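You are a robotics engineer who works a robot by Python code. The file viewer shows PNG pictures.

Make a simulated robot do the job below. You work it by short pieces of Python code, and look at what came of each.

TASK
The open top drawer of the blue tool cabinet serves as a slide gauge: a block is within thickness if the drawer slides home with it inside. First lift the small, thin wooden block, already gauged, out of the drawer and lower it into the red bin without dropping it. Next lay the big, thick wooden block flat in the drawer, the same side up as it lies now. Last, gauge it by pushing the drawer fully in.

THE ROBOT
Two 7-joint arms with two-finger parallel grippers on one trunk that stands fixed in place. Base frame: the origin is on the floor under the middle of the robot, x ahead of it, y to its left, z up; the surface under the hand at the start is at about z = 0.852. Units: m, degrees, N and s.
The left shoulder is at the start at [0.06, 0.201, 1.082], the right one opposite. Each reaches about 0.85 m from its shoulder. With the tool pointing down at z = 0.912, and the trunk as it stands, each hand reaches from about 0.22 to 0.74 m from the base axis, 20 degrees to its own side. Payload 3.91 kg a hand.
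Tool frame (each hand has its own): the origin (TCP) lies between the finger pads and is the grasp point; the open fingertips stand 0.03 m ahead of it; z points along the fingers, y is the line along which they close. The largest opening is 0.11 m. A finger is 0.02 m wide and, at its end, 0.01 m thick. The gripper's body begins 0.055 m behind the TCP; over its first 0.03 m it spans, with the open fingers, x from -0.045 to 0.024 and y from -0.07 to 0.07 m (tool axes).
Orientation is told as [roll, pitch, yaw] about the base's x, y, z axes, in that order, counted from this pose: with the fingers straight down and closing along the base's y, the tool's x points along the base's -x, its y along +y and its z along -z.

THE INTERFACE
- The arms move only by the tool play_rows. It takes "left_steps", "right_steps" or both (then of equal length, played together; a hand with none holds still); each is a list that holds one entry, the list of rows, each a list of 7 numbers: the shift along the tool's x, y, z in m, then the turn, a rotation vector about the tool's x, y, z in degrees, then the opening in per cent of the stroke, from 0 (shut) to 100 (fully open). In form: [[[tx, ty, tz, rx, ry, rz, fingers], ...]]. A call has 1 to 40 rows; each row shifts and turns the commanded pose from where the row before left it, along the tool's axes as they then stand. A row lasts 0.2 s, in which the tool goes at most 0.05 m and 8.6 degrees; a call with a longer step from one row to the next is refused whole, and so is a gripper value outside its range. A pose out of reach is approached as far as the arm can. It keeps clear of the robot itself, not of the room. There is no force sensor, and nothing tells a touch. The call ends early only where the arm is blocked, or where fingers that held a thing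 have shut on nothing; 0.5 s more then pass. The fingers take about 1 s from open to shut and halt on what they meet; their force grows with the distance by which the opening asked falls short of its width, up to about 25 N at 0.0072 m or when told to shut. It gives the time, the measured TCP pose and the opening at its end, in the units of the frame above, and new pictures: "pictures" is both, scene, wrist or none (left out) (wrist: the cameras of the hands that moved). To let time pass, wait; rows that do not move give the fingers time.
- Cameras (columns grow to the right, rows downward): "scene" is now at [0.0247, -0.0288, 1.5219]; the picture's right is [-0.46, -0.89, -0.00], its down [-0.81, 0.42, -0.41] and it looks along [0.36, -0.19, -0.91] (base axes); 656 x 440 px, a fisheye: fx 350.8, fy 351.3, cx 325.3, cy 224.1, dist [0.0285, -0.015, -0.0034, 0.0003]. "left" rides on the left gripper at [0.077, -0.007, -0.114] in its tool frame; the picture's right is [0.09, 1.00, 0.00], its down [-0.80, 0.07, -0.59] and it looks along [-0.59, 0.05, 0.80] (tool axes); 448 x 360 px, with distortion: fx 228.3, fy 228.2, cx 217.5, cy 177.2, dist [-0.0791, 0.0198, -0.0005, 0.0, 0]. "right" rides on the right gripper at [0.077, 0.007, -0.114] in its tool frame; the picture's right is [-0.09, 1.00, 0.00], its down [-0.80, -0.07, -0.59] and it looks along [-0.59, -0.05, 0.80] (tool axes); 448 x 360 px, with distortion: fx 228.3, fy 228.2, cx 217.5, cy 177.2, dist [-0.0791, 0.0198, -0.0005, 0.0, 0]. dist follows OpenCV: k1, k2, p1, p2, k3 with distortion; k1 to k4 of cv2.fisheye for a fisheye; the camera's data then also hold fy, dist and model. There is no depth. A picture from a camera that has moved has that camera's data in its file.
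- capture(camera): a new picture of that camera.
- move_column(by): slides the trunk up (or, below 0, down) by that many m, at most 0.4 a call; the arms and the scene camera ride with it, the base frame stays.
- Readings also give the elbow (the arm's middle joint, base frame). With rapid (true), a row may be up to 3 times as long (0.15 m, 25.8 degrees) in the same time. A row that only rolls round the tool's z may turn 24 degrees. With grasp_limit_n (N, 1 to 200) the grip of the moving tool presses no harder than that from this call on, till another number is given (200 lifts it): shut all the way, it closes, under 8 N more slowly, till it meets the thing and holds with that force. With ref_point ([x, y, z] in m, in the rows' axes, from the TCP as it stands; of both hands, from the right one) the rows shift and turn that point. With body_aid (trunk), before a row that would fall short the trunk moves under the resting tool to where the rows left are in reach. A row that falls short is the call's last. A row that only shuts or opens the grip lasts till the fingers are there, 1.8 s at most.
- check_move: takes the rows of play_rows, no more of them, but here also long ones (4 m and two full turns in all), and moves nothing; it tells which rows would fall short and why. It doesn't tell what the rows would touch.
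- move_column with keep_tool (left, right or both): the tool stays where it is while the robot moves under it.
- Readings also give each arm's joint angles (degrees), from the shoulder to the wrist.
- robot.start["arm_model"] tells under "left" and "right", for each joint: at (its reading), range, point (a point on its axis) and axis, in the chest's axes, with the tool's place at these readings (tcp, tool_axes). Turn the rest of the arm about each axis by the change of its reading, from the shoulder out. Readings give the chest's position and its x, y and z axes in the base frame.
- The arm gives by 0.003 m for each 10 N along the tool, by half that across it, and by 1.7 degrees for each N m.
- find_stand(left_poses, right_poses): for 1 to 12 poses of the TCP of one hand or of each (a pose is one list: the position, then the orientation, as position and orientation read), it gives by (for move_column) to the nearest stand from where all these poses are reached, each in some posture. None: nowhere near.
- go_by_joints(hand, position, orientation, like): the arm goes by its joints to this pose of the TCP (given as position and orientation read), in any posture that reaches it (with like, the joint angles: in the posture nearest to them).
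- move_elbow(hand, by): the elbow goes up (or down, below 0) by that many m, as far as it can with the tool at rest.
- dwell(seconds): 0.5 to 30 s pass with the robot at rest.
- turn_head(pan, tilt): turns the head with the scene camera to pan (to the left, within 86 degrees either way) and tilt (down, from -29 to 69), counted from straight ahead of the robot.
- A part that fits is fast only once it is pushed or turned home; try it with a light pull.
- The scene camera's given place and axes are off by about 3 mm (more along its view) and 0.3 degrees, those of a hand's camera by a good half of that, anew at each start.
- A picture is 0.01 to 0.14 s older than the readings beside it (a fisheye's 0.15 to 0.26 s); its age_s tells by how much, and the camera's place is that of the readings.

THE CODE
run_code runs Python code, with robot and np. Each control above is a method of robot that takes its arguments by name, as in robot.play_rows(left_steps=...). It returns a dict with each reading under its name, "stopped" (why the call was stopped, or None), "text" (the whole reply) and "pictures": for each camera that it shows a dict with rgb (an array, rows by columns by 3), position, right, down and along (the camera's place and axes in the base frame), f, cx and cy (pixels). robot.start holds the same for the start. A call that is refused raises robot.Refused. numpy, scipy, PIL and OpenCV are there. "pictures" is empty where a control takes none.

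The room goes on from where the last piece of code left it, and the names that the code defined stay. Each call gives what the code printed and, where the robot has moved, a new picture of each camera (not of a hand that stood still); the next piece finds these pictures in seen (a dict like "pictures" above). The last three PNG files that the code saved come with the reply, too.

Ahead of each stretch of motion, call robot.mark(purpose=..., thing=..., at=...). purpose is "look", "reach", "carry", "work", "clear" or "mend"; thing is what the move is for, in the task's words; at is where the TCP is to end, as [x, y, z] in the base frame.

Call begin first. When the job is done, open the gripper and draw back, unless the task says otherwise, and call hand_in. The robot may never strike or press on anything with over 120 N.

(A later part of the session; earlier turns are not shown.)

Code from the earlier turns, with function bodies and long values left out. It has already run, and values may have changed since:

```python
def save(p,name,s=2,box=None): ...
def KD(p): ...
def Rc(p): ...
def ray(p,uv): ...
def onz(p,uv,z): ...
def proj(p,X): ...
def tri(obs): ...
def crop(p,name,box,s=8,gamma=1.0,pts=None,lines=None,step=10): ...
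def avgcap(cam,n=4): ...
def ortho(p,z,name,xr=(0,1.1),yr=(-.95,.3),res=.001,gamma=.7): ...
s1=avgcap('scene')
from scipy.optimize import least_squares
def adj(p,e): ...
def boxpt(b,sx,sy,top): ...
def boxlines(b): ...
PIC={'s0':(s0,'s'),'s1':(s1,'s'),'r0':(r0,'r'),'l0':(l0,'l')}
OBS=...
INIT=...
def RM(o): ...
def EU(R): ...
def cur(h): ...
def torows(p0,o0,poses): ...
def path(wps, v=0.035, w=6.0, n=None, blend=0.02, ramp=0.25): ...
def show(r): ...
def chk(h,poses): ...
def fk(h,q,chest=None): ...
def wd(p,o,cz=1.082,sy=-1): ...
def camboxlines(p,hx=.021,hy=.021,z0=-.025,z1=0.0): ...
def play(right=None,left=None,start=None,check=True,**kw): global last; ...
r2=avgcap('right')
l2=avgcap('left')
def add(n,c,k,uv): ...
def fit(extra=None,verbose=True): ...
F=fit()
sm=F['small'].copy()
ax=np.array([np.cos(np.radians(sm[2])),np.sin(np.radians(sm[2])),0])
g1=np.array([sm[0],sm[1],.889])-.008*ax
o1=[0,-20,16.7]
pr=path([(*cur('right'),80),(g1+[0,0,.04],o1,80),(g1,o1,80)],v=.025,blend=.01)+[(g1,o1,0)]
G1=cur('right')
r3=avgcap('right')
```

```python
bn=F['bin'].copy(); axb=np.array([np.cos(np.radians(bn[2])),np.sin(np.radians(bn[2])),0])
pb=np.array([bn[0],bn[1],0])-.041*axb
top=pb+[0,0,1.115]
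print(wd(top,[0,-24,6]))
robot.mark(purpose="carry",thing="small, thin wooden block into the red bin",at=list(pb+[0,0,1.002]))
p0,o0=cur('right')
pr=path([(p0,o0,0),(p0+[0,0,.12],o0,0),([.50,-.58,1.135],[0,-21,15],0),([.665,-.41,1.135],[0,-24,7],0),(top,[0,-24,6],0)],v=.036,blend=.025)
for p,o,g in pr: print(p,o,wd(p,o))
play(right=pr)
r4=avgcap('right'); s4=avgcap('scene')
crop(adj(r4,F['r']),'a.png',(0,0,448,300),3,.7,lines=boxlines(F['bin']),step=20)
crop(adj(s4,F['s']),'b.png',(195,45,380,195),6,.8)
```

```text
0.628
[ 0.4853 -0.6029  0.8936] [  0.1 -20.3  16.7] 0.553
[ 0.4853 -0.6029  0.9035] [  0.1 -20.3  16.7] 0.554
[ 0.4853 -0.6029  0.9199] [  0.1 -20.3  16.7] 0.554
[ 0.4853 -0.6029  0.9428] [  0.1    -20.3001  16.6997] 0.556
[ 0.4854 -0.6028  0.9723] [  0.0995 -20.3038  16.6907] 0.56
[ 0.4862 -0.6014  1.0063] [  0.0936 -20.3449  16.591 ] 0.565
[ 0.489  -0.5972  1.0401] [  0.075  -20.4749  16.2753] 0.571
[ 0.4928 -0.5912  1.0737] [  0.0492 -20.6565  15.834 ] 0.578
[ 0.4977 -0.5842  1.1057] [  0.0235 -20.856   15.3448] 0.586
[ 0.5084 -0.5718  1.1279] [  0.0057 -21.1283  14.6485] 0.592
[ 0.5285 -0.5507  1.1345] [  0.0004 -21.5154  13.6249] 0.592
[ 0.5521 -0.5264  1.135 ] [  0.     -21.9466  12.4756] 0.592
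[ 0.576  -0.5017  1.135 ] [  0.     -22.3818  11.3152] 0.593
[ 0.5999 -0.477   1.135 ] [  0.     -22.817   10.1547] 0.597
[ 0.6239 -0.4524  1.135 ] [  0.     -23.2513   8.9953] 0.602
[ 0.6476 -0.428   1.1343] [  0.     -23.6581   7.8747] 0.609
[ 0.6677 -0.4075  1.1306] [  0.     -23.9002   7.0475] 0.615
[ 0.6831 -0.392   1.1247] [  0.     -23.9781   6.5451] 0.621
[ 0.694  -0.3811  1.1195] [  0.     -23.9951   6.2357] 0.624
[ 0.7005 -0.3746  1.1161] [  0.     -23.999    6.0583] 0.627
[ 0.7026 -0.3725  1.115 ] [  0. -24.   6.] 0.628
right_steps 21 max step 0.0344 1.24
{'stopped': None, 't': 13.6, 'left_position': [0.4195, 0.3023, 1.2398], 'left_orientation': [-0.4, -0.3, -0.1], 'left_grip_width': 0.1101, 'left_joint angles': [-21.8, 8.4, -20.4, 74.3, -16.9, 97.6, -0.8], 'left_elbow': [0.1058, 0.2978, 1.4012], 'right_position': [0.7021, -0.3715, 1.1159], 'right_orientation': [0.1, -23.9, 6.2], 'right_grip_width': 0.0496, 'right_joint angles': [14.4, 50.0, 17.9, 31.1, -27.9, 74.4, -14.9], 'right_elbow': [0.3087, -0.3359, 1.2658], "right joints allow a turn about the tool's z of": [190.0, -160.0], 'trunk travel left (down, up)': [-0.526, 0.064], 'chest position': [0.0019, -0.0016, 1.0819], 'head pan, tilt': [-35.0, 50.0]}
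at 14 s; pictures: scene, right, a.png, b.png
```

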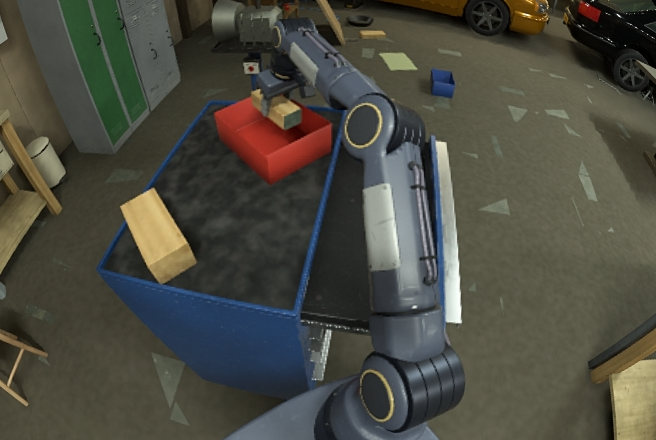

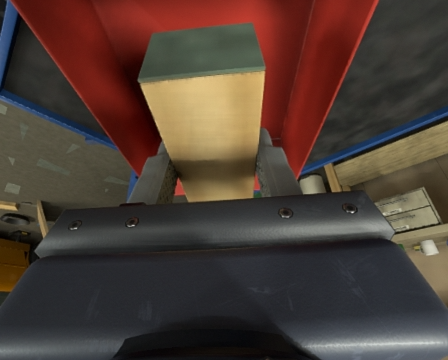

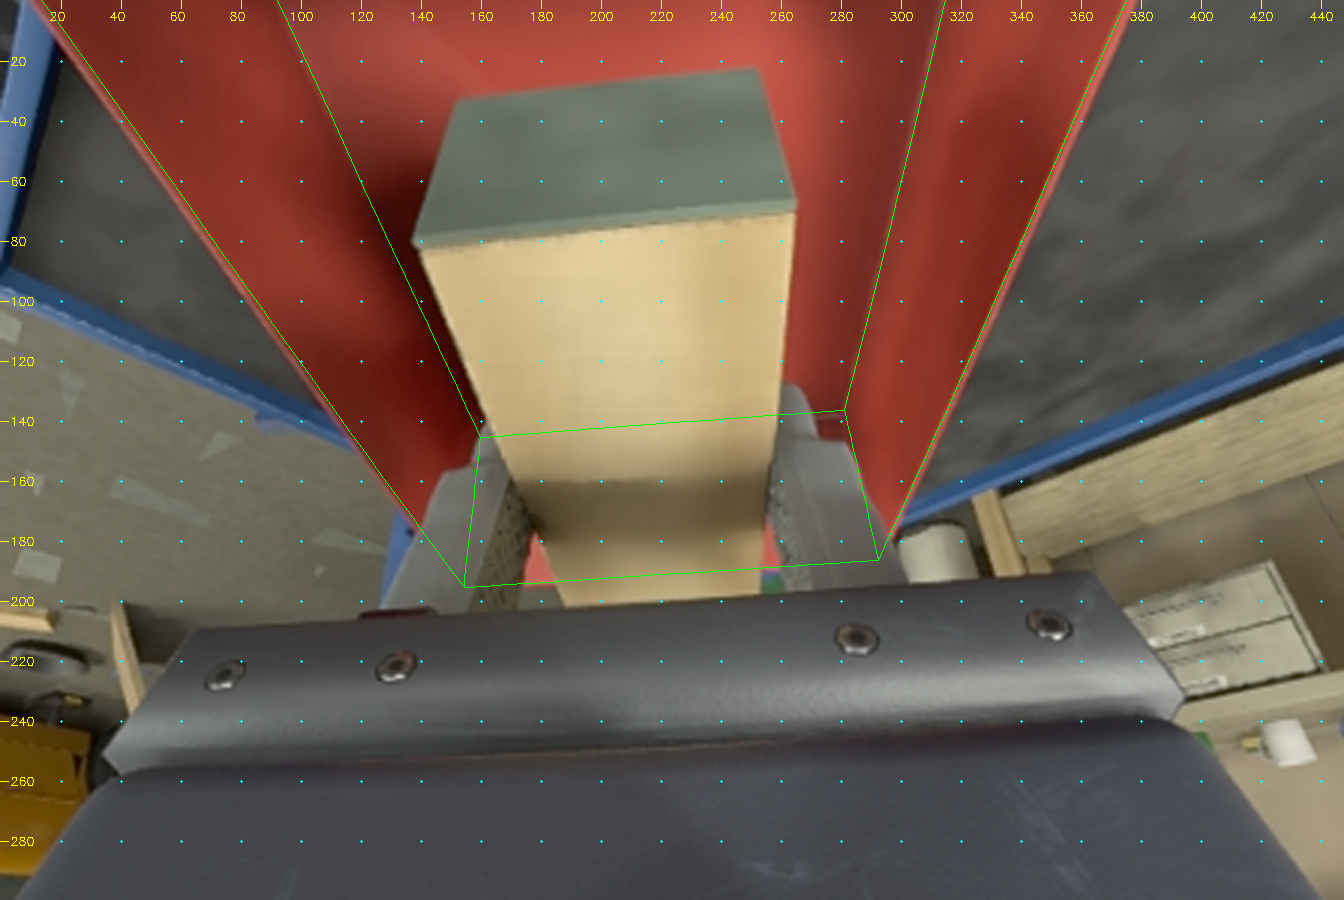

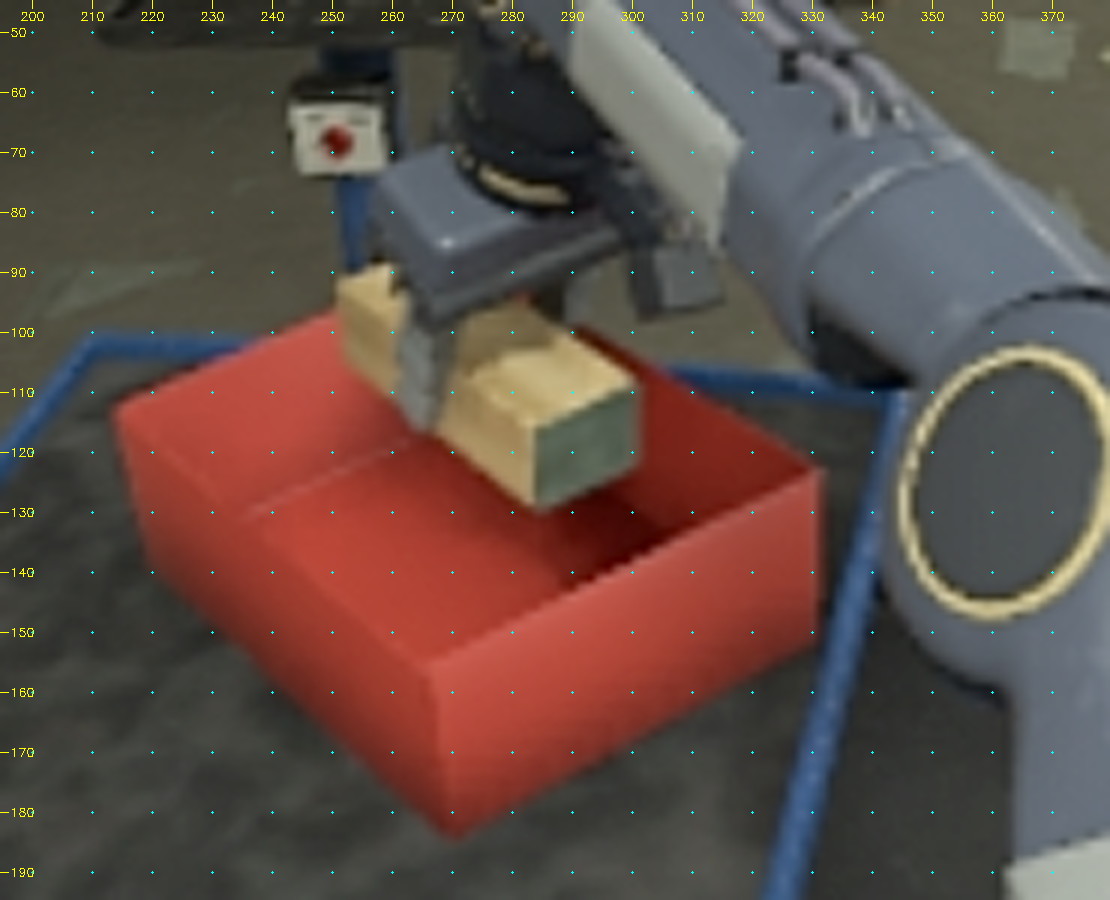

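```python
def held(lines,G,now):
    R=RM(now[1])@RM(G[1]).T
    return [(now[0]+R@(a-G[0]),now[0]+R@(b-G[0])) for a,b in lines]
inner=F['bin'].copy(); inner[3:5]-=.006; inner[5]+=.003; inner[6]-=.003
crop(adj(s4,F['s']+F['e_s1']),'b.png',(205,75,345,195),8,.8,lines=held(boxlines(sm),G1,cur('right'))+boxlines(inner))
crop(adj(r4,F['r']),'a.png',(0,0,448,220),3,.6,lines=boxlines(inner),step=20)
crop(adj(s1,F['s']+F['e_s1']),'c.png',(205,75,345,195),8,.8,pts=[boxpt(inner,1,t,0) for t in np.linspace(-1,1,7)])
```

```text
at 14 s; pictures: b.png, a.png, c.png
```

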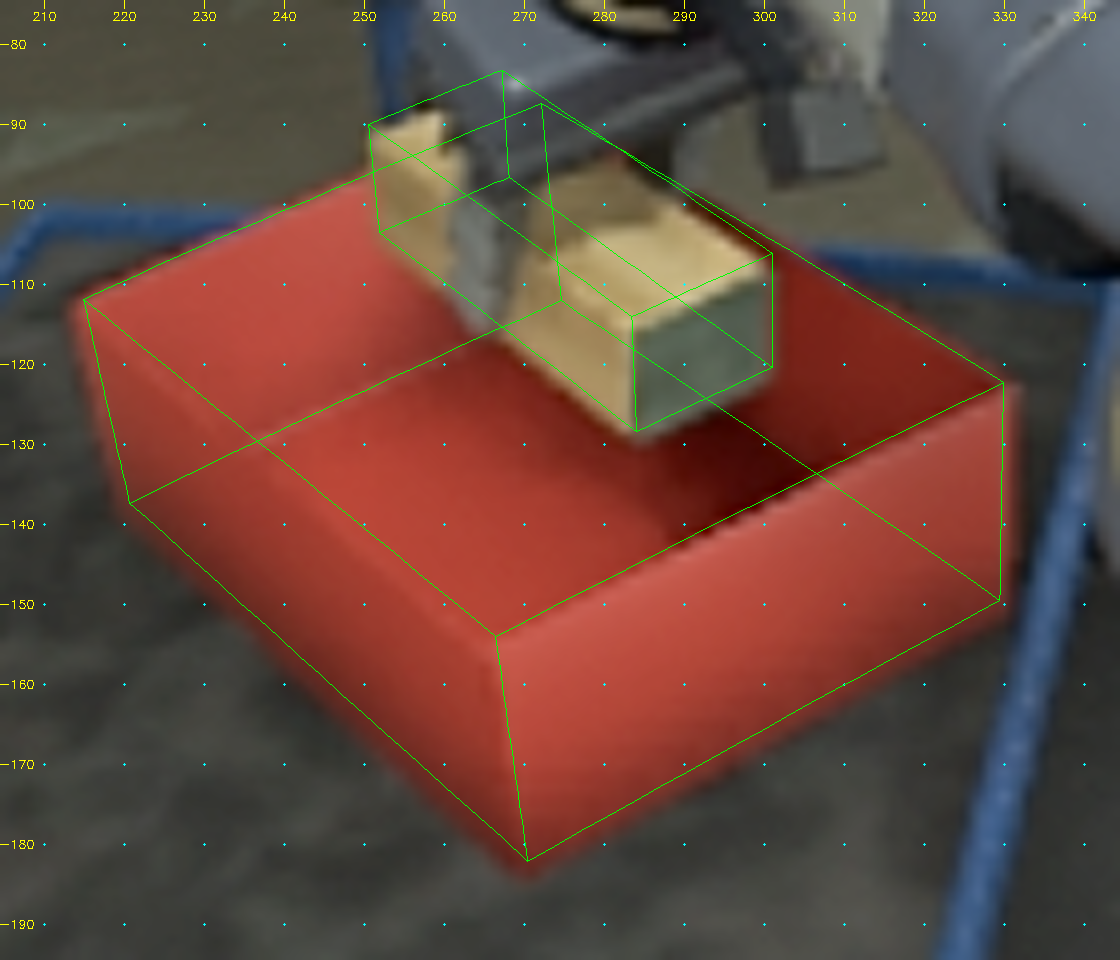

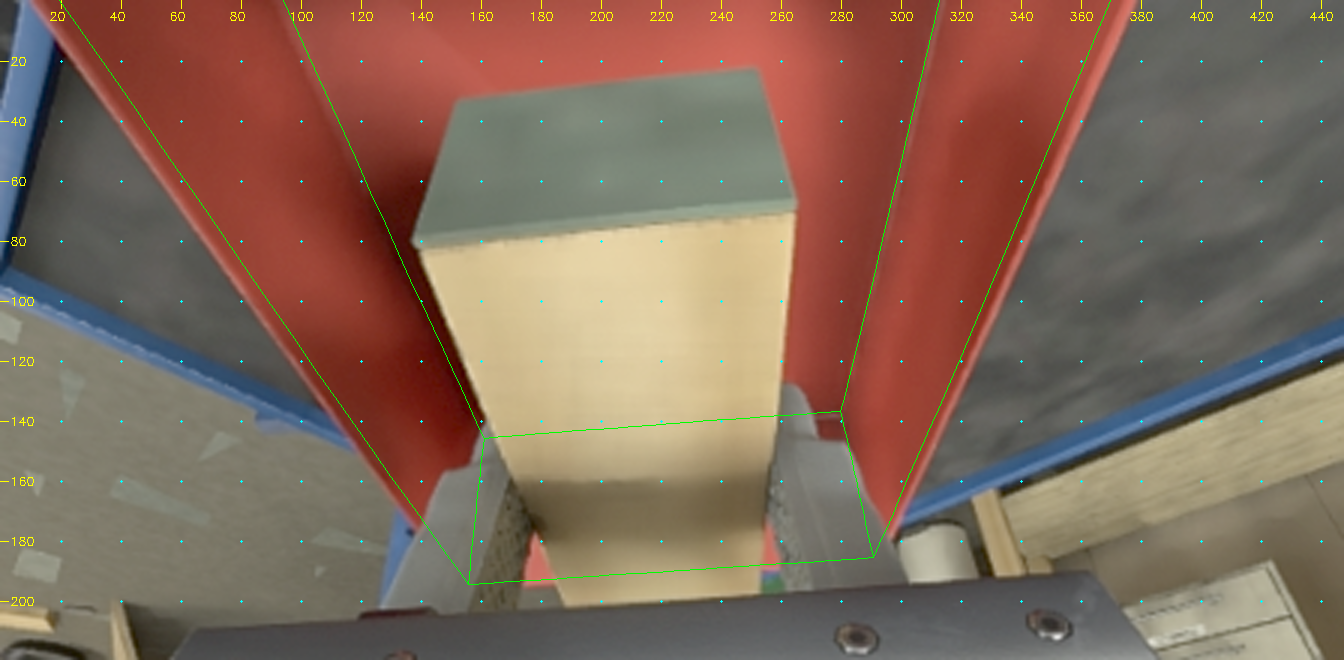

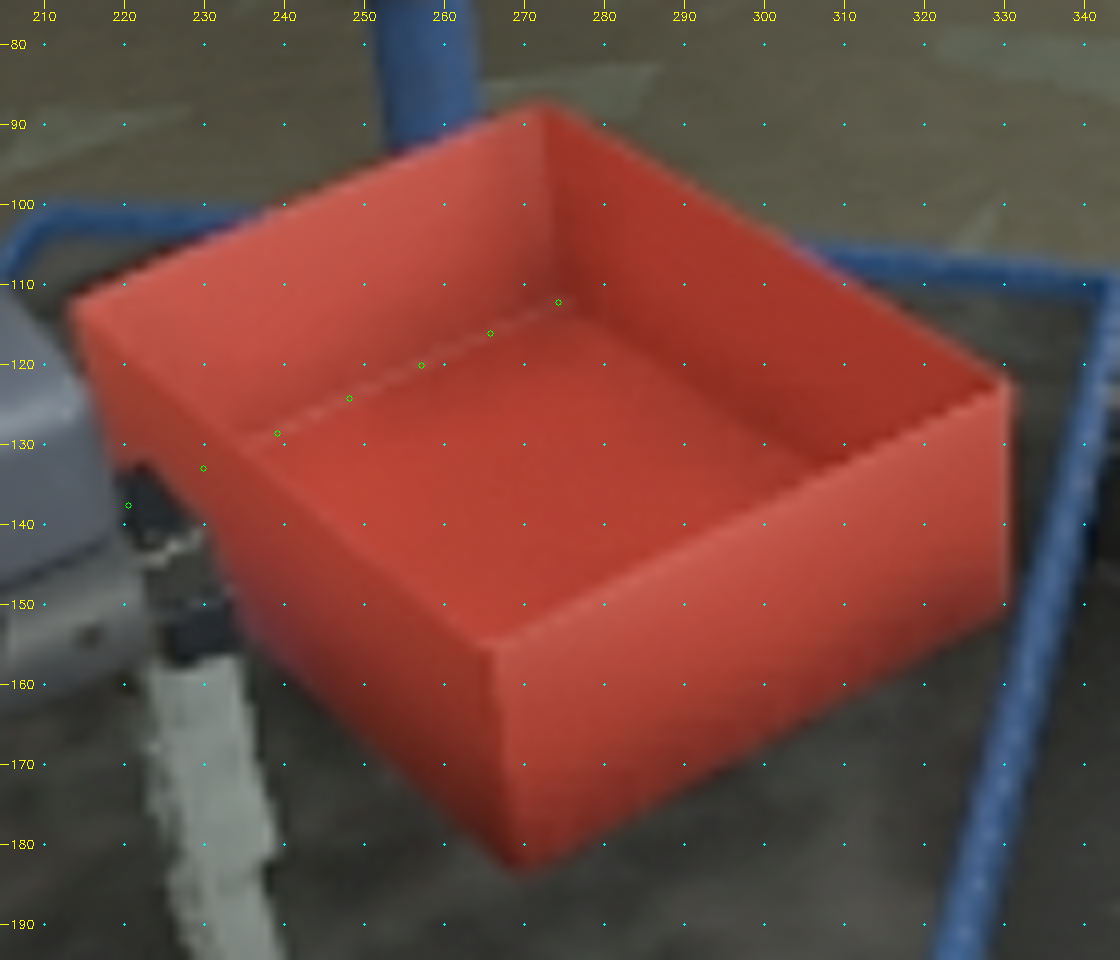

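```python
pb2=pb+.006*axb; ob=[0.1,-20.3,6]
robot.mark(purpose="carry",thing="small, thin wooden block into the red bin",at=list(pb2+[0,0,1.0]))
pr=path([(*cur('right'),0),(pb2+[0,0,1.05],ob,0),(pb2+[0,0,1.0],ob,0)],v=.022,blend=.01,ramp=.4)
play(right=pr)
r5=avgcap('right'); s5=avgcap('scene')
crop(adj(r5,F['r']),'a.png',(0,0,448,300),3,.6,lines=boxlines(inner),step=20)
crop(adj(s5,F['s']+F['e_s1']),'b.png',(205,75,345,195),8,.8)
```

```text
right_steps 9 max step 0.0215 1.11
{'stopped': None, 't': 15.6, 'left_position': [0.4191, 0.3025, 1.2398], 'left_orientation': [-0.4, -0.4, 0.0], 'left_grip_width': 0.1101, 'left_joint angles': [-21.8, 8.3, -20.4, 74.7, -16.9, 97.3, -0.7], 'left_elbow': [0.1071, 0.3008, 1.4065], 'right_position': [0.7095, -0.3736, 1.002], 'right_orientation': [0.0, -20.3, 5.7], 'right_grip_width': 0.0496, 'right_joint angles': [18.6, 56.5, 18.6, 38.6, -31.1, 64.3, -12.5], 'right_elbow': [0.3258, -0.3491, 1.2289], "right joints allow a turn about the tool's z of": [200.0, -160.0], 'trunk travel left (down, up)': [-0.526, 0.064], 'chest position': [0.0024, -0.0009, 1.0836], 'head pan, tilt': [-35.0, 50.0]}
at 16 s; pictures: scene, right, a.png, b.png
```

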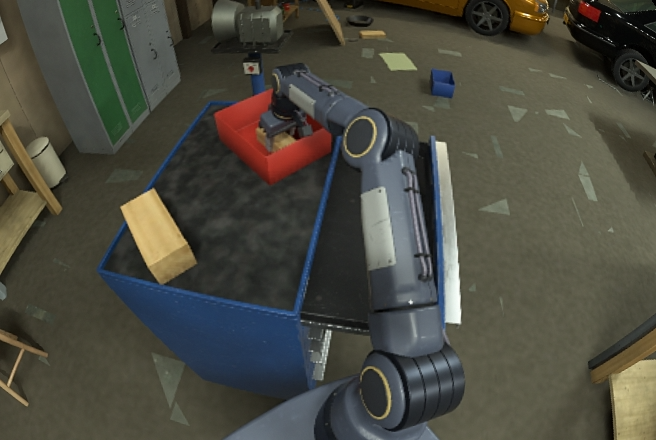

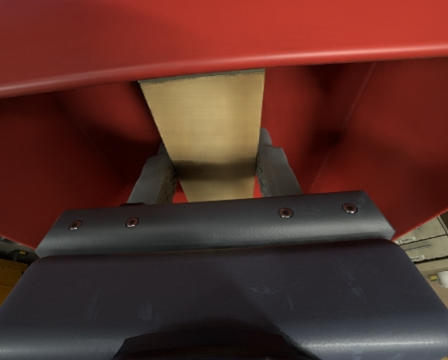

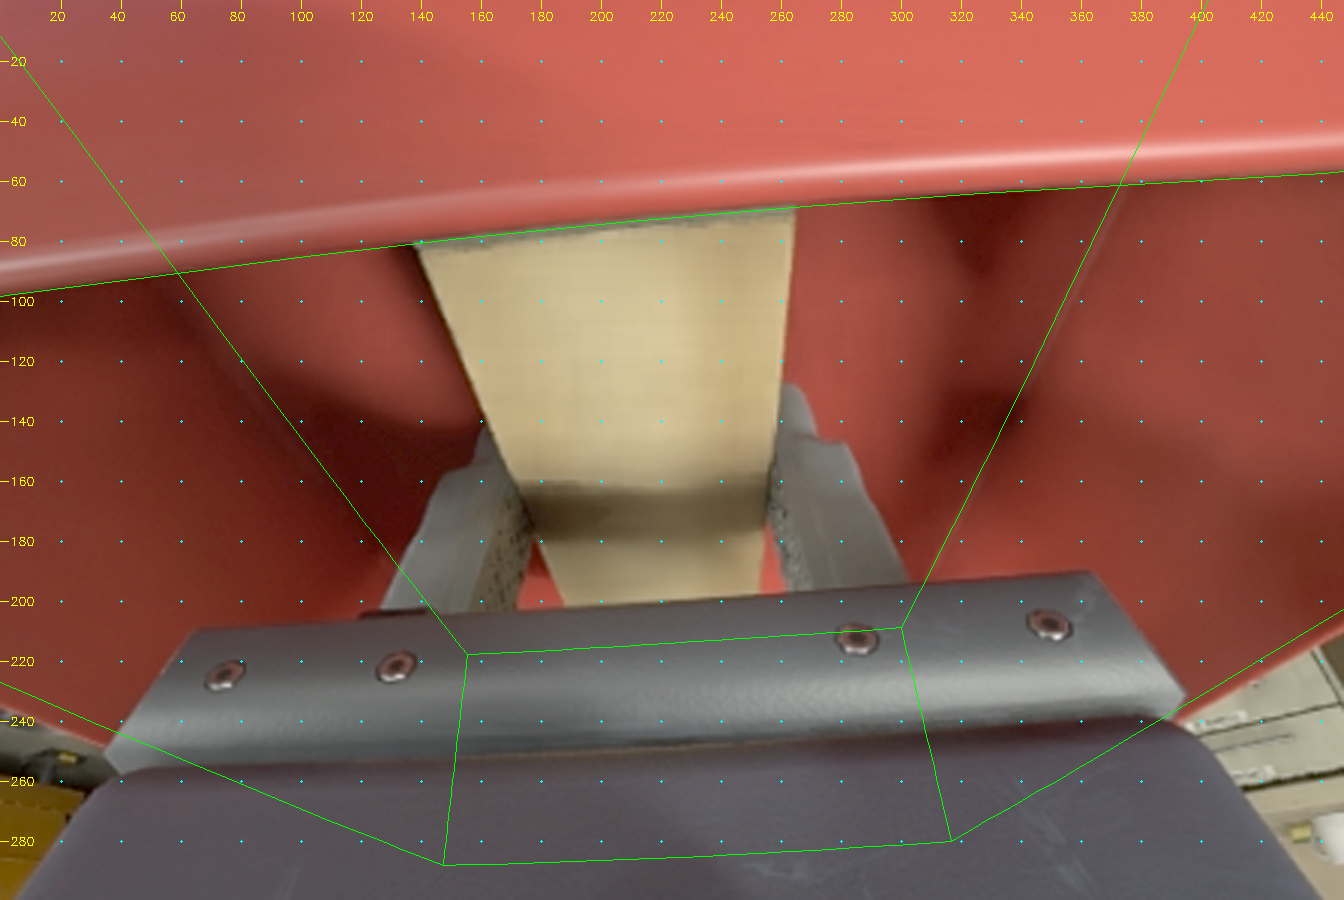

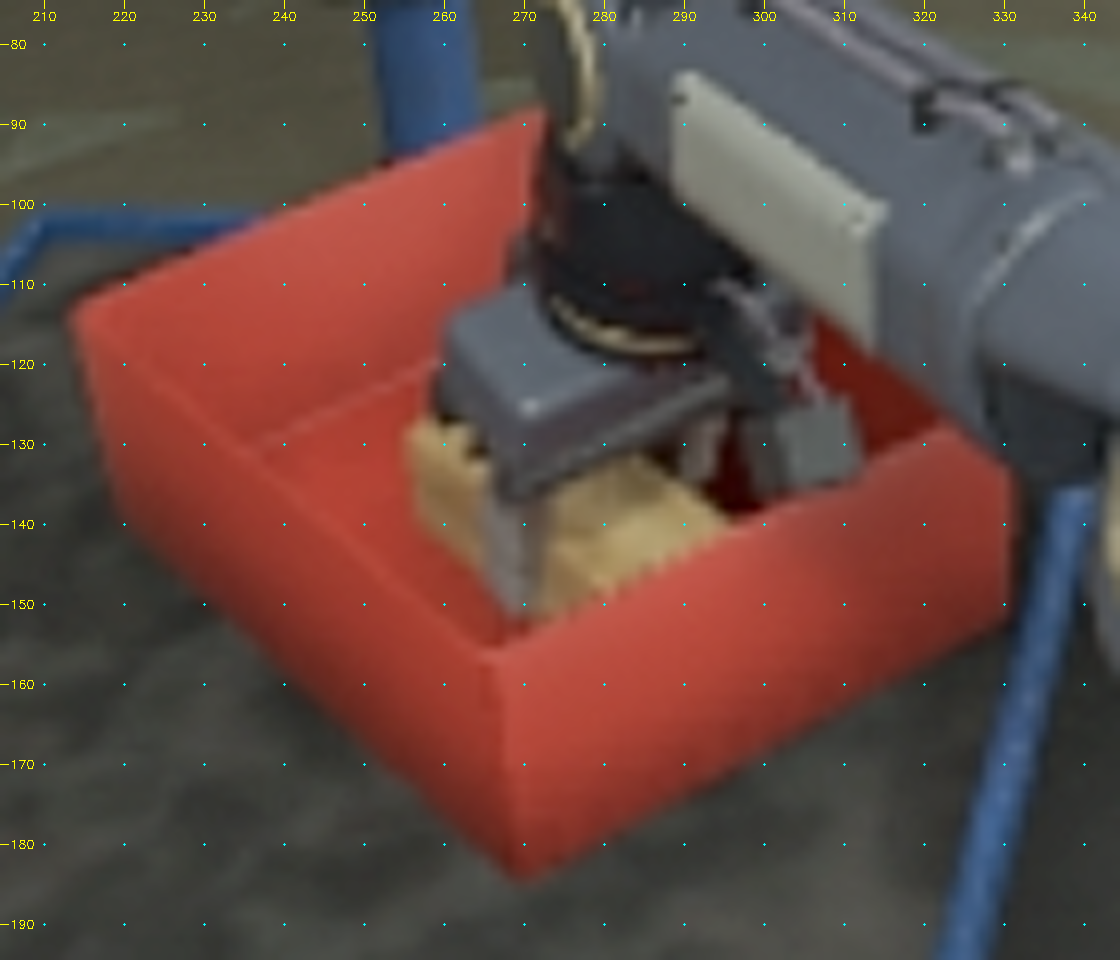

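```python
p0,o0=cur('right')
up=p0+[-.012,0,.105]
robot.mark(purpose="clear",thing="small, thin wooden block",at=list(p0))
play(right=[(p0,o0,75)])
r6=avgcap('right',2); save(r6,'r6.png',2)
bg=F['big'].copy(); o2=[0,0,bg[2]]
pre2=np.array([bg[0],bg[1],1.10])
robot.mark(purpose="reach",thing="big, thick wooden block",at=list(pre2))
pr=path([(*cur('right'),75),(up,[0,-22,6],75),([.66,-.32,1.135],[0,-19,6],85),([.595,-.03,1.13],[0,-2,bg[2]],100),(pre2,o2,100)],v=.038,blend=.02,ramp=.2)
for p,o,g in pr: print(p,o,g.round(),wd(p,o))
play(right=pr)
r7=avgcap('right'); s7=avgcap('scene'); l7=avgcap('left')
crop(adj(r7,F['r']),'a.png',(0,0,448,240),3,.7,lines=boxlines(bg),step=20)
crop(s7,'b.png',(205,75,345,195),6,.8)
```

```text
right_steps 1 max step 0.0 0.0
{'stopped': None, 't': 16.6, 'left_position': [0.4194, 0.3024, 1.2398], 'left_orientation': [-0.2, -0.3, 0.1], 'left_grip_width': 0.1101, 'left_joint angles': [-21.8, 8.3, -20.4, 74.6, -16.9, 97.4, -0.7], 'left_elbow': [0.1071, 0.3008, 1.4065], 'right_position': [0.7094, -0.3728, 1.0], 'right_orientation': [0.1, -20.2, 5.8], 'right_grip_width': 0.0827, 'right_joint angles': [18.7, 56.7, 18.5, 38.7, -31.1, 64.1, -12.5], 'right_elbow': [0.332, -0.3496, 1.2281], "right joints allow a turn about the tool's z of": [200.0, -160.0], 'trunk travel left (down, up)': [-0.526, 0.064], 'chest position': [0.0026, -0.0009, 1.0834], 'head pan, tilt': [-35.0, 50.0]}
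[ 0.7088 -0.3728  1.005 ] [  0.0953 -20.2847   5.8094] 75.0 0.616
[ 0.7072 -0.3729  1.02  ] [  0.0813 -20.5372   5.8375] 75.0 0.617
[ 0.7044 -0.3731  1.045 ] [  0.0579 -20.9574   5.8842] 75.0 0.619
[ 0.7003 -0.3728  1.0788] [  0.0267 -21.4889   5.9467] 75.0 0.622
[ 0.6913 -0.364   1.1075] [  0.0042 -21.3873   5.9915] 77.0 0.621
[ 0.6744 -0.34    1.124 ] [  0.0001 -20.1137   5.9948] 81.0 0.61
[ 0.6593 -0.31    1.1331] [  0.     -18.4051   5.9192] 85.0 0.6
[ 0.6501 -0.2756  1.1342] [  0.     -16.3995   5.7272] 87.0 0.593
[ 0.6422 -0.2404  1.1336] [  0.     -14.3334   5.5112] 89.0 0.589
[ 0.6343 -0.2051  1.133 ] [  0.     -12.2661   5.2946] 91.0 0.587
[ 0.6263 -0.1699  1.1324] [  0.     -10.1988   5.0781] 93.0 0.588
[ 0.6184 -0.1346  1.1318] [ 0.     -8.1315  4.8615] 95.0 0.59
[ 0.6105 -0.0993  1.1312] [ 0.     -6.0642  4.645 ] 96.0 0.595
[ 0.6027 -0.0641  1.1304] [ 0.     -4.0009  4.4304] 98.0 0.601
[ 0.5963 -0.0324  1.125 ] [ 0.     -2.1282  4.2689] 100.0 0.608
[ 0.5935 -0.0123  1.1128] [ 0.     -0.9126  4.2257] 100.0 0.61
[ 0.5924 -0.001   1.1033] [ 0.     -0.2256  4.2201] 100.0 0.611
[0.5921 0.0027 1.1   ] [0.     0.     4.2193] 100.0 0.612
right_steps 18 max step 0.0361 2.08
{'stopped': None, 't': 21.4, 'left_position': [0.4191, 0.3024, 1.2387], 'left_orientation': [-0.4, -0.3, 0.1], 'left_grip_width': 0.1101, 'left_joint angles': [-21.8, 8.4, -20.4, 74.4, -16.9, 97.5, -0.8], 'left_elbow': [0.1062, 0.2992, 1.4015], 'right_position': [0.5906, 0.003, 1.0983], 'right_orientation': [0.0, -0.3, 4.4], 'right_grip_width': 0.1082, 'right_joint angles': [-21.6, 57.4, 15.4, 41.7, -30.2, 92.5, 28.3], 'right_elbow': [0.3232, -0.168, 1.291], "right joints allow a turn about the tool's z of": [150.0, -210.0], 'trunk travel left (down, up)': [-0.526, 0.064], 'chest position': [0.0029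, 0.0005, 1.0818], 'head pan, tilt': [-35.0, 50.0]}
at 21 s; pictures: scene, right, r6.png, a.png, b.png
```

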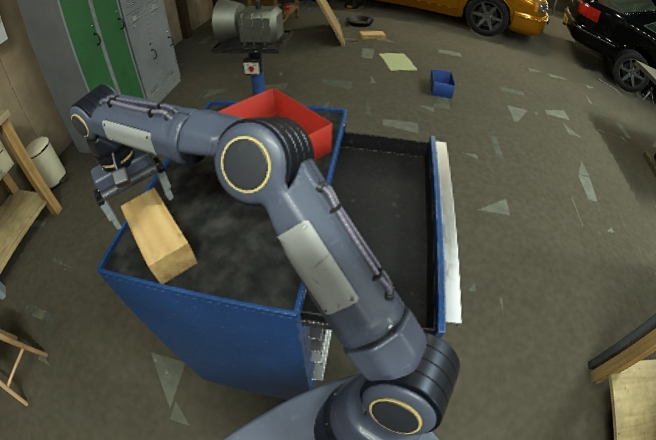

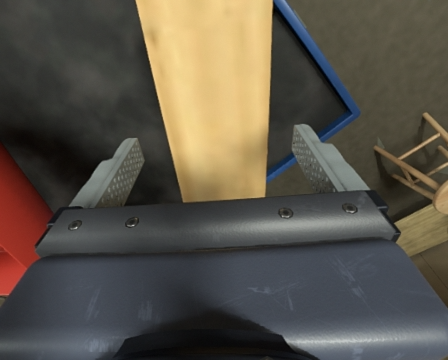

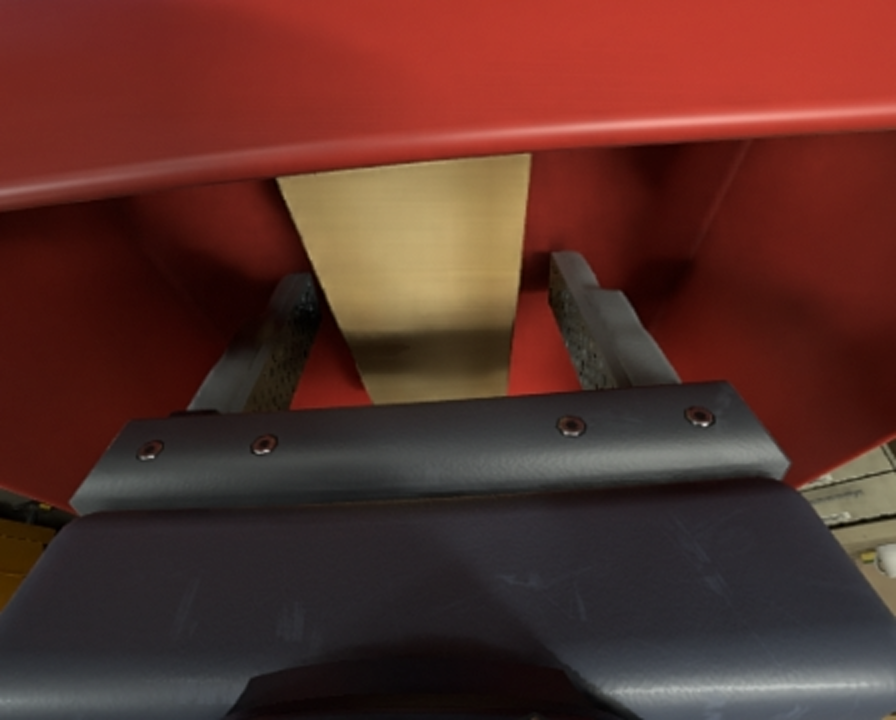

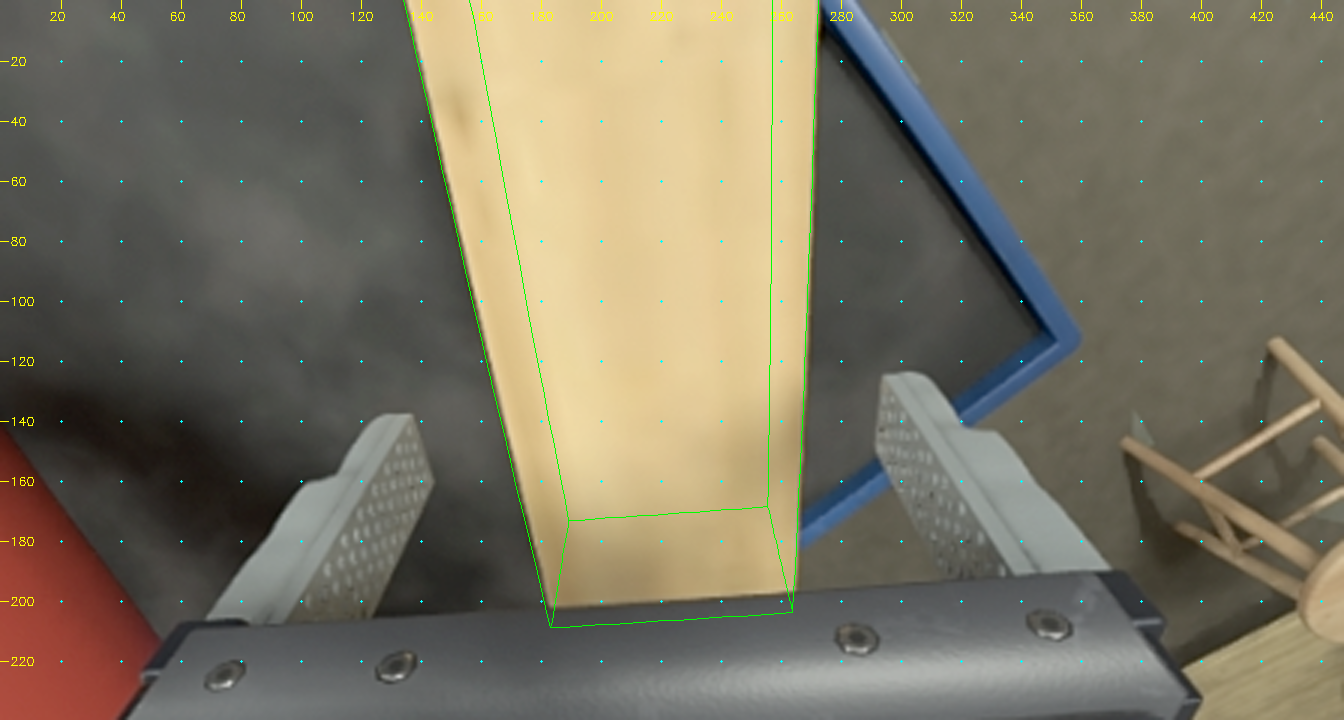

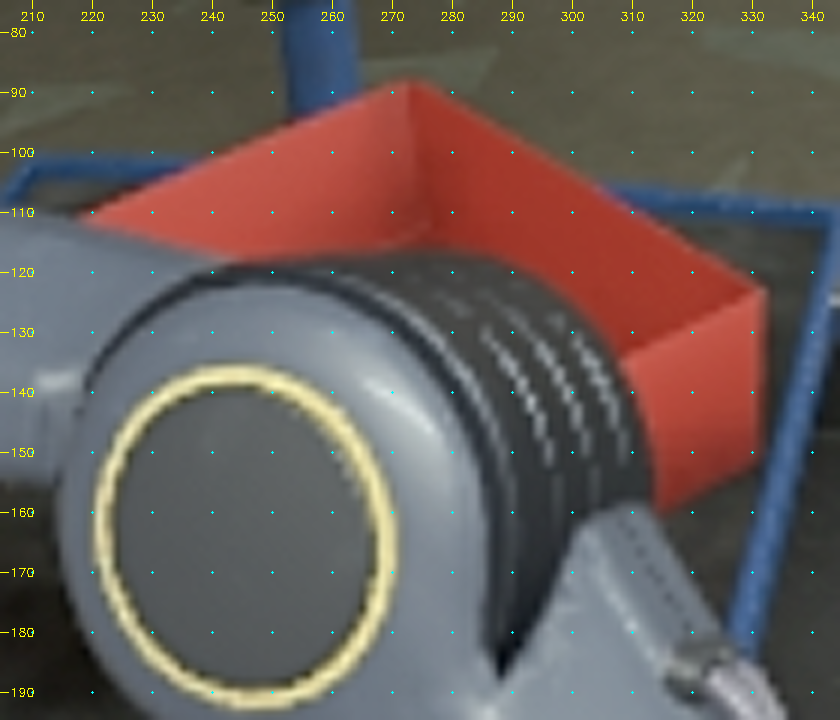

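```python
crop(s7,'a.png',(400,280,480,350),12,.6)
crop(r3,'b.png',(350,170,448,360),6,.6)
crop(r2,'c.png',(0,0,170,220),5,.6)
A=lambda k:adj(PIC[k][0],F[PIC[k][1]]+F['e_'+k])
S1=A('s1');R2=A('r2');R0_=A('r0');R3=adj(r3,F['r']);R4=adj(r4,F['r']);R7=adj(r7,F['r']);S7=adj(s7,F['s']+F['e_s1'])
print('left corner',tri([(S1,(98,268.7)),(R7,(356,112.5)),(A('l2'),(142.5,163)),(A('s0'),(125.3,150))]))
print('right corner',tri([(S1,(344.3,109.5)),(R4,(0,90))]))
for uv in [(296.5,313),(98,268.7),(344.3,109.5),(208,101)]: print(onz(S1,uv,.969))
```

```text
left corner (array([0.6074, 0.1626, 0.9646]), [0.0017, 0.0018, 0.0011, 0.0014])
right corner (array([ 0.7688, -0.6322,  0.9586]), [0.0029, 0.0029])
[ 0.2848 -0.1576  0.969 ]
[0.6035 0.1594 0.969 ]
[ 0.7585 -0.6255  0.969 ]
[ 1.0778 -0.3053  0.969 ]
at 21 s; pictures: a.png, b.png, c.png
```

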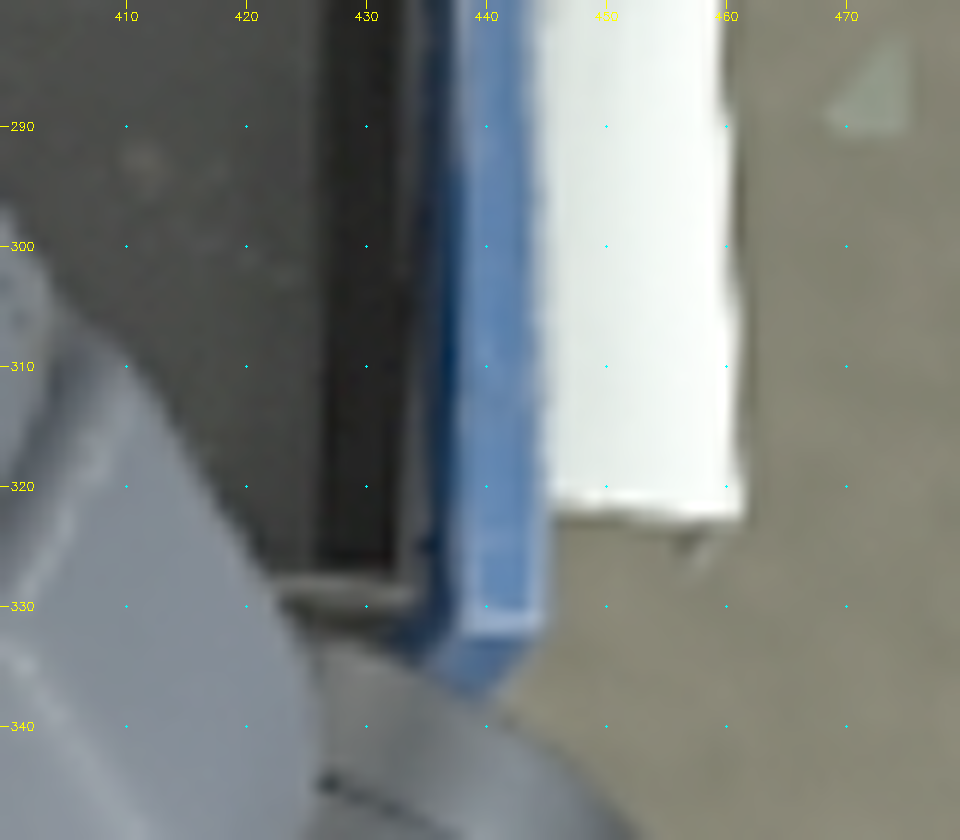

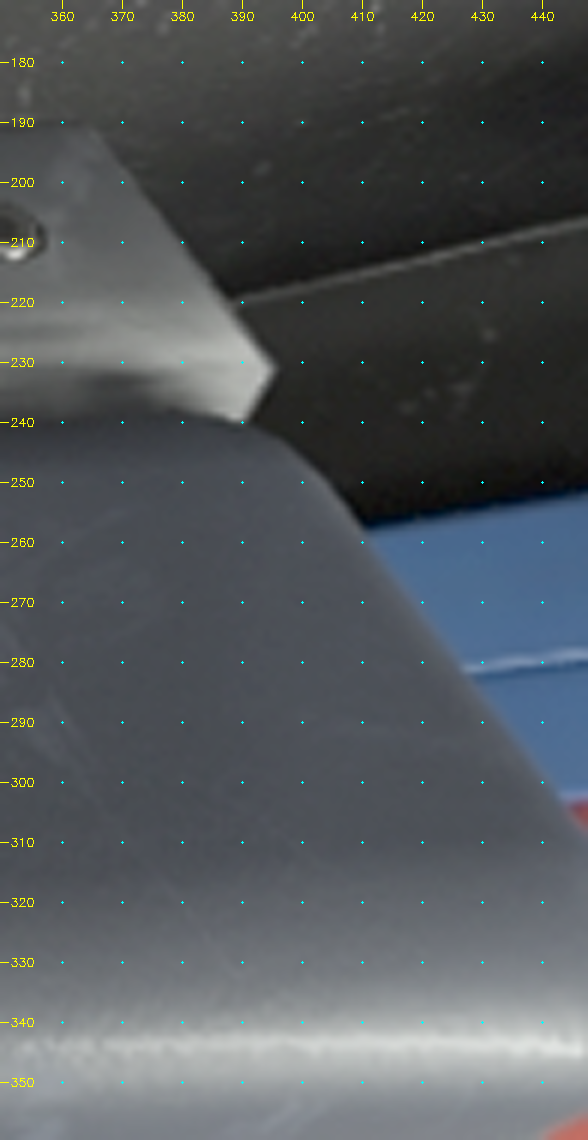

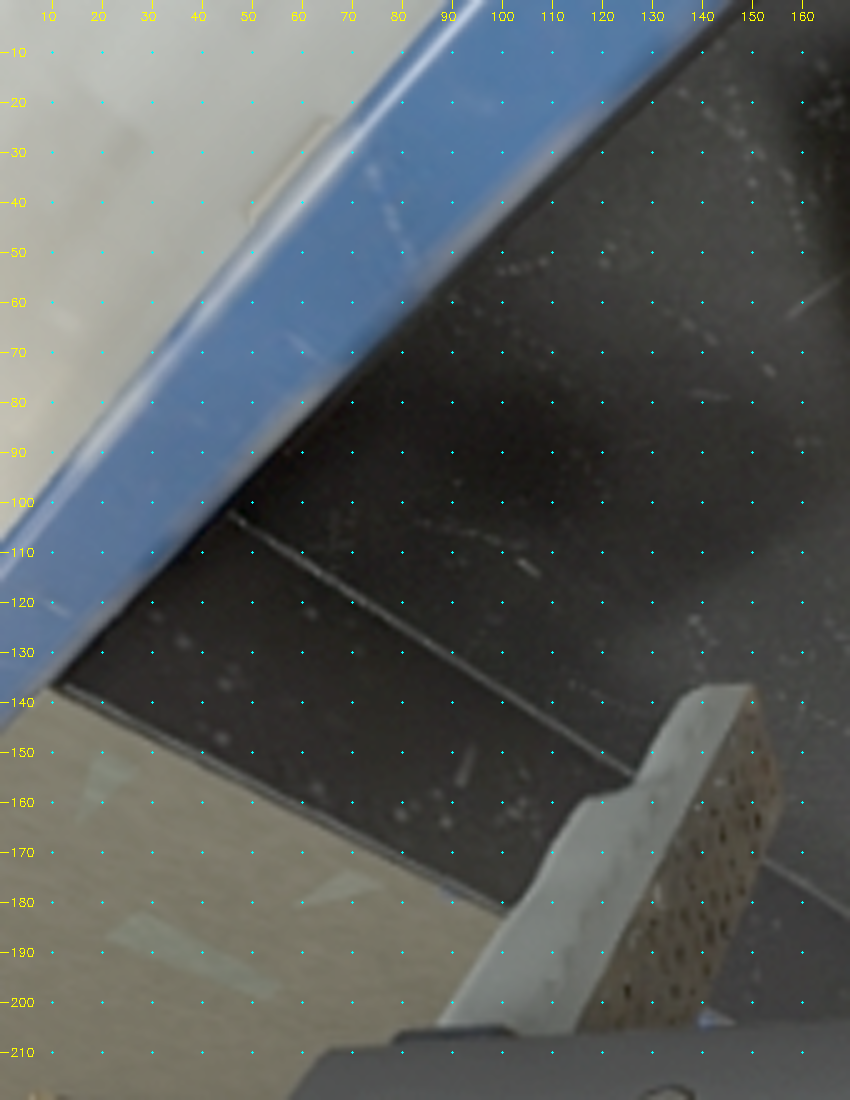

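```python
th=np.radians(45.2); N=np.array([np.cos(th),np.sin(th),0]); U=np.array([np.sin(th),-np.cos(th),0]); O=np.array([.2865,-.157,0])
def C(X): X=np.array(X)-O; return np.array([X@U,X@N,X[2]])
def W(u,n,z): return O+u*U+n*N+[0,0,z]
def edge(obs):
    M=[];b=[]
    for p,uv in obs:
        o,d=ray(p,uv); oc=C(o); dc=np.array([d@N,d[2]]); dc/=np.linalg.norm(dc); nn=np.array([-dc[1],dc[0]]); M.append(nn); b.append(nn@oc[1:])
    x=np.linalg.lstsq(np.array(M),np.array(b),rcond=None)[0]; return x,np.array(M)@x-b
print('rail underside',edge([(R2,(364,189)),(R2,(447,165.7)),(R3,(411,257.7)),(R3,(447,251)),(R0_,(178.3,202)),(R0_,(199,180.5)),(R0_,(270,109))]))
print('rim top outer',edge([(R2,(385,216.5)),(R2,(447,201)),(R3,(445,301.5)),(S1,(305,286)),(S1,(341,140))]))
print('back seam',edge([(R2,(348,185.3)),(R2,(447,155.3)),(R3,(389,220)),(R3,(447,207))]))
print('front inner top',edge([(R2,(10,136.5)),(R2,(142,0)),(R0_,(75,187)),(R0_,(126.5,100)),(S7,(438,330)),(S1,(430.3,135))]))
print('front outer top',edge([(R2,(0,108)),(R2,(88,0)),(R0_,(71,185)),(R0_,(118.5,100)),(S7,(445,330)),(S1,(434.7,135))]))
print('handle outer',edge([(R0_,(62.3,173.4)),(R0_,(98.5,100)),(S7,(461.5,322)),(S1,(446.2,141.3))]))
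for z in (.925,.93,.935):
    print(z,C(onz(S7,(461.5,322.7),z)),C(onz(S1,(446.2,141.3),z)),C(onz(R0_,(62.3,173.4),z)),C(onz(R0_,(98.5,100),z)))
print('floor front',C(onz(S1,(423.5,156),.851)),C(onz(S7,(426,300),.851)),'side',C(onz(R2,(46,102.5),.851)),C(onz(R2,(126,155),.851)),'near wall top',C(onz(S7,(430,328),.91)))
print('front ends',C(onz(S7,(441,332.5),.933)),C(onz(S1,(432.3,134),.933)))
```

```text
rail underside (array([-0.0049,  0.9326]), array([ 0.0004, -0.0002, -0.0004,  0.0002, -0.0009,  0.0004,  0.0004]))
rim top outer (array([-0.0083,  0.9697]), array([-0.0005,  0.0002,  0.0003, -0.0026,  0.0026]))
back seam (array([0.1284, 0.8563]), array([-0.0002,  0.0002,  0.0003, -0.0003]))
front inner top (array([-0.2681,  0.9269]), array([-0.0007,  0.0005,  0.0016, -0.0011, -0.0024,  0.0021]))
front outer top (array([-0.2832,  0.9222]), array([ 0.0004,  0.0007, -0.0007, -0.0012, -0.0018,  0.0027]))
handle outer (array([-0.317 ,  0.9259]), array([-0.0007,  0.0008, -0.0022,  0.0022]))
0.925 [ 0.0437 -0.3149  0.925 ] [ 0.6301 -0.3197  0.925 ] [ 0.6275 -0.3164  0.925 ] [ 0.3615 -0.318   0.925 ]
0.93 [ 0.0412 -0.3131  0.93  ] [ 0.6229 -0.3179  0.93  ] [ 0.622  -0.3154  0.93  ] [ 0.3586 -0.317   0.93  ]
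0.935 [ 0.0388 -0.3113  0.935 ] [ 0.6156 -0.316   0.935 ] [ 0.6166 -0.3144  0.935 ] [ 0.3557 -0.316   0.935 ]
floor front [ 0.6366 -0.2629  0.851 ] [ 0.1274 -0.2592  0.851 ] side [ 0.635  -0.2555  0.851 ] [ 0.6363 -0.1441  0.851 ] near wall top [ 0.0325 -0.254   0.91  ]
front ends [ 0.0149 -0.2699  0.933 ] [ 0.6461 -0.2753  0.933 ]
at 21 s; pictures: none, as the robot has not moved
```

```python
g2=np.array([bg[0],bg[1]+.0003,1.001])
robot.mark(purpose="reach",thing="big, thick wooden block",at=list(g2))
pr=path([(*cur('right'),100),(g2+[0,0,.07],o2,100),(g2,o2,100)],v=.022,blend=.008,ramp=.3)+[(g2,o2,0)]
play(right=pr)
G2=cur('right')
r8=avgcap('right'); s8=avgcap('scene'); l8=avgcap('left')
crop(adj(r8,F['r']),'a.png',(0,0,448,260),3,.7,lines=boxlines(bg),step=20)
crop(adj(s8,F['s']+F['e_s1']),'b.png',(88,150,218,293),7,.8,lines=boxlines(bg))
crop(adj(l8,F['l']+F['e_l2']),'c.png',(0,85,160,215),6,.7,lines=boxlines(bg))
```

```text
right_steps 8 max step 0.0199 0.17
{'stopped': None, 't': 24.3, 'left_position': [0.4193, 0.3026, 1.2386], 'left_orientation': [-0.4, -0.2, 0.1], 'left_grip_width': 0.1101, 'left_joint angles': [-21.8, 8.3, -20.4, 74.5, -16.9, 97.5, -0.8], 'left_elbow': [0.1062, 0.2992, 1.4015], 'right_position': [0.5932, 0.002, 1.0014], 'right_orientation': [0.0, 0.1, 4.3], 'right_grip_width': 0.09, 'right_joint angles': [-17.0, 60.5, 16.1, 53.3, -32.7, 78.9, 31.6], 'right_elbow': [0.3393, -0.1796, 1.2667], "right joints allow a turn about the tool's z of": [160.0, -210.0], 'trunk travel left (down, up)': [-0.526, 0.064], 'chest position': [0.0033, 0.0006, 1.0821], 'head pan, tilt': [-35.0, 50.0]}
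at 24 s; pictures: scene, right, a.png, b.png, c.png
```

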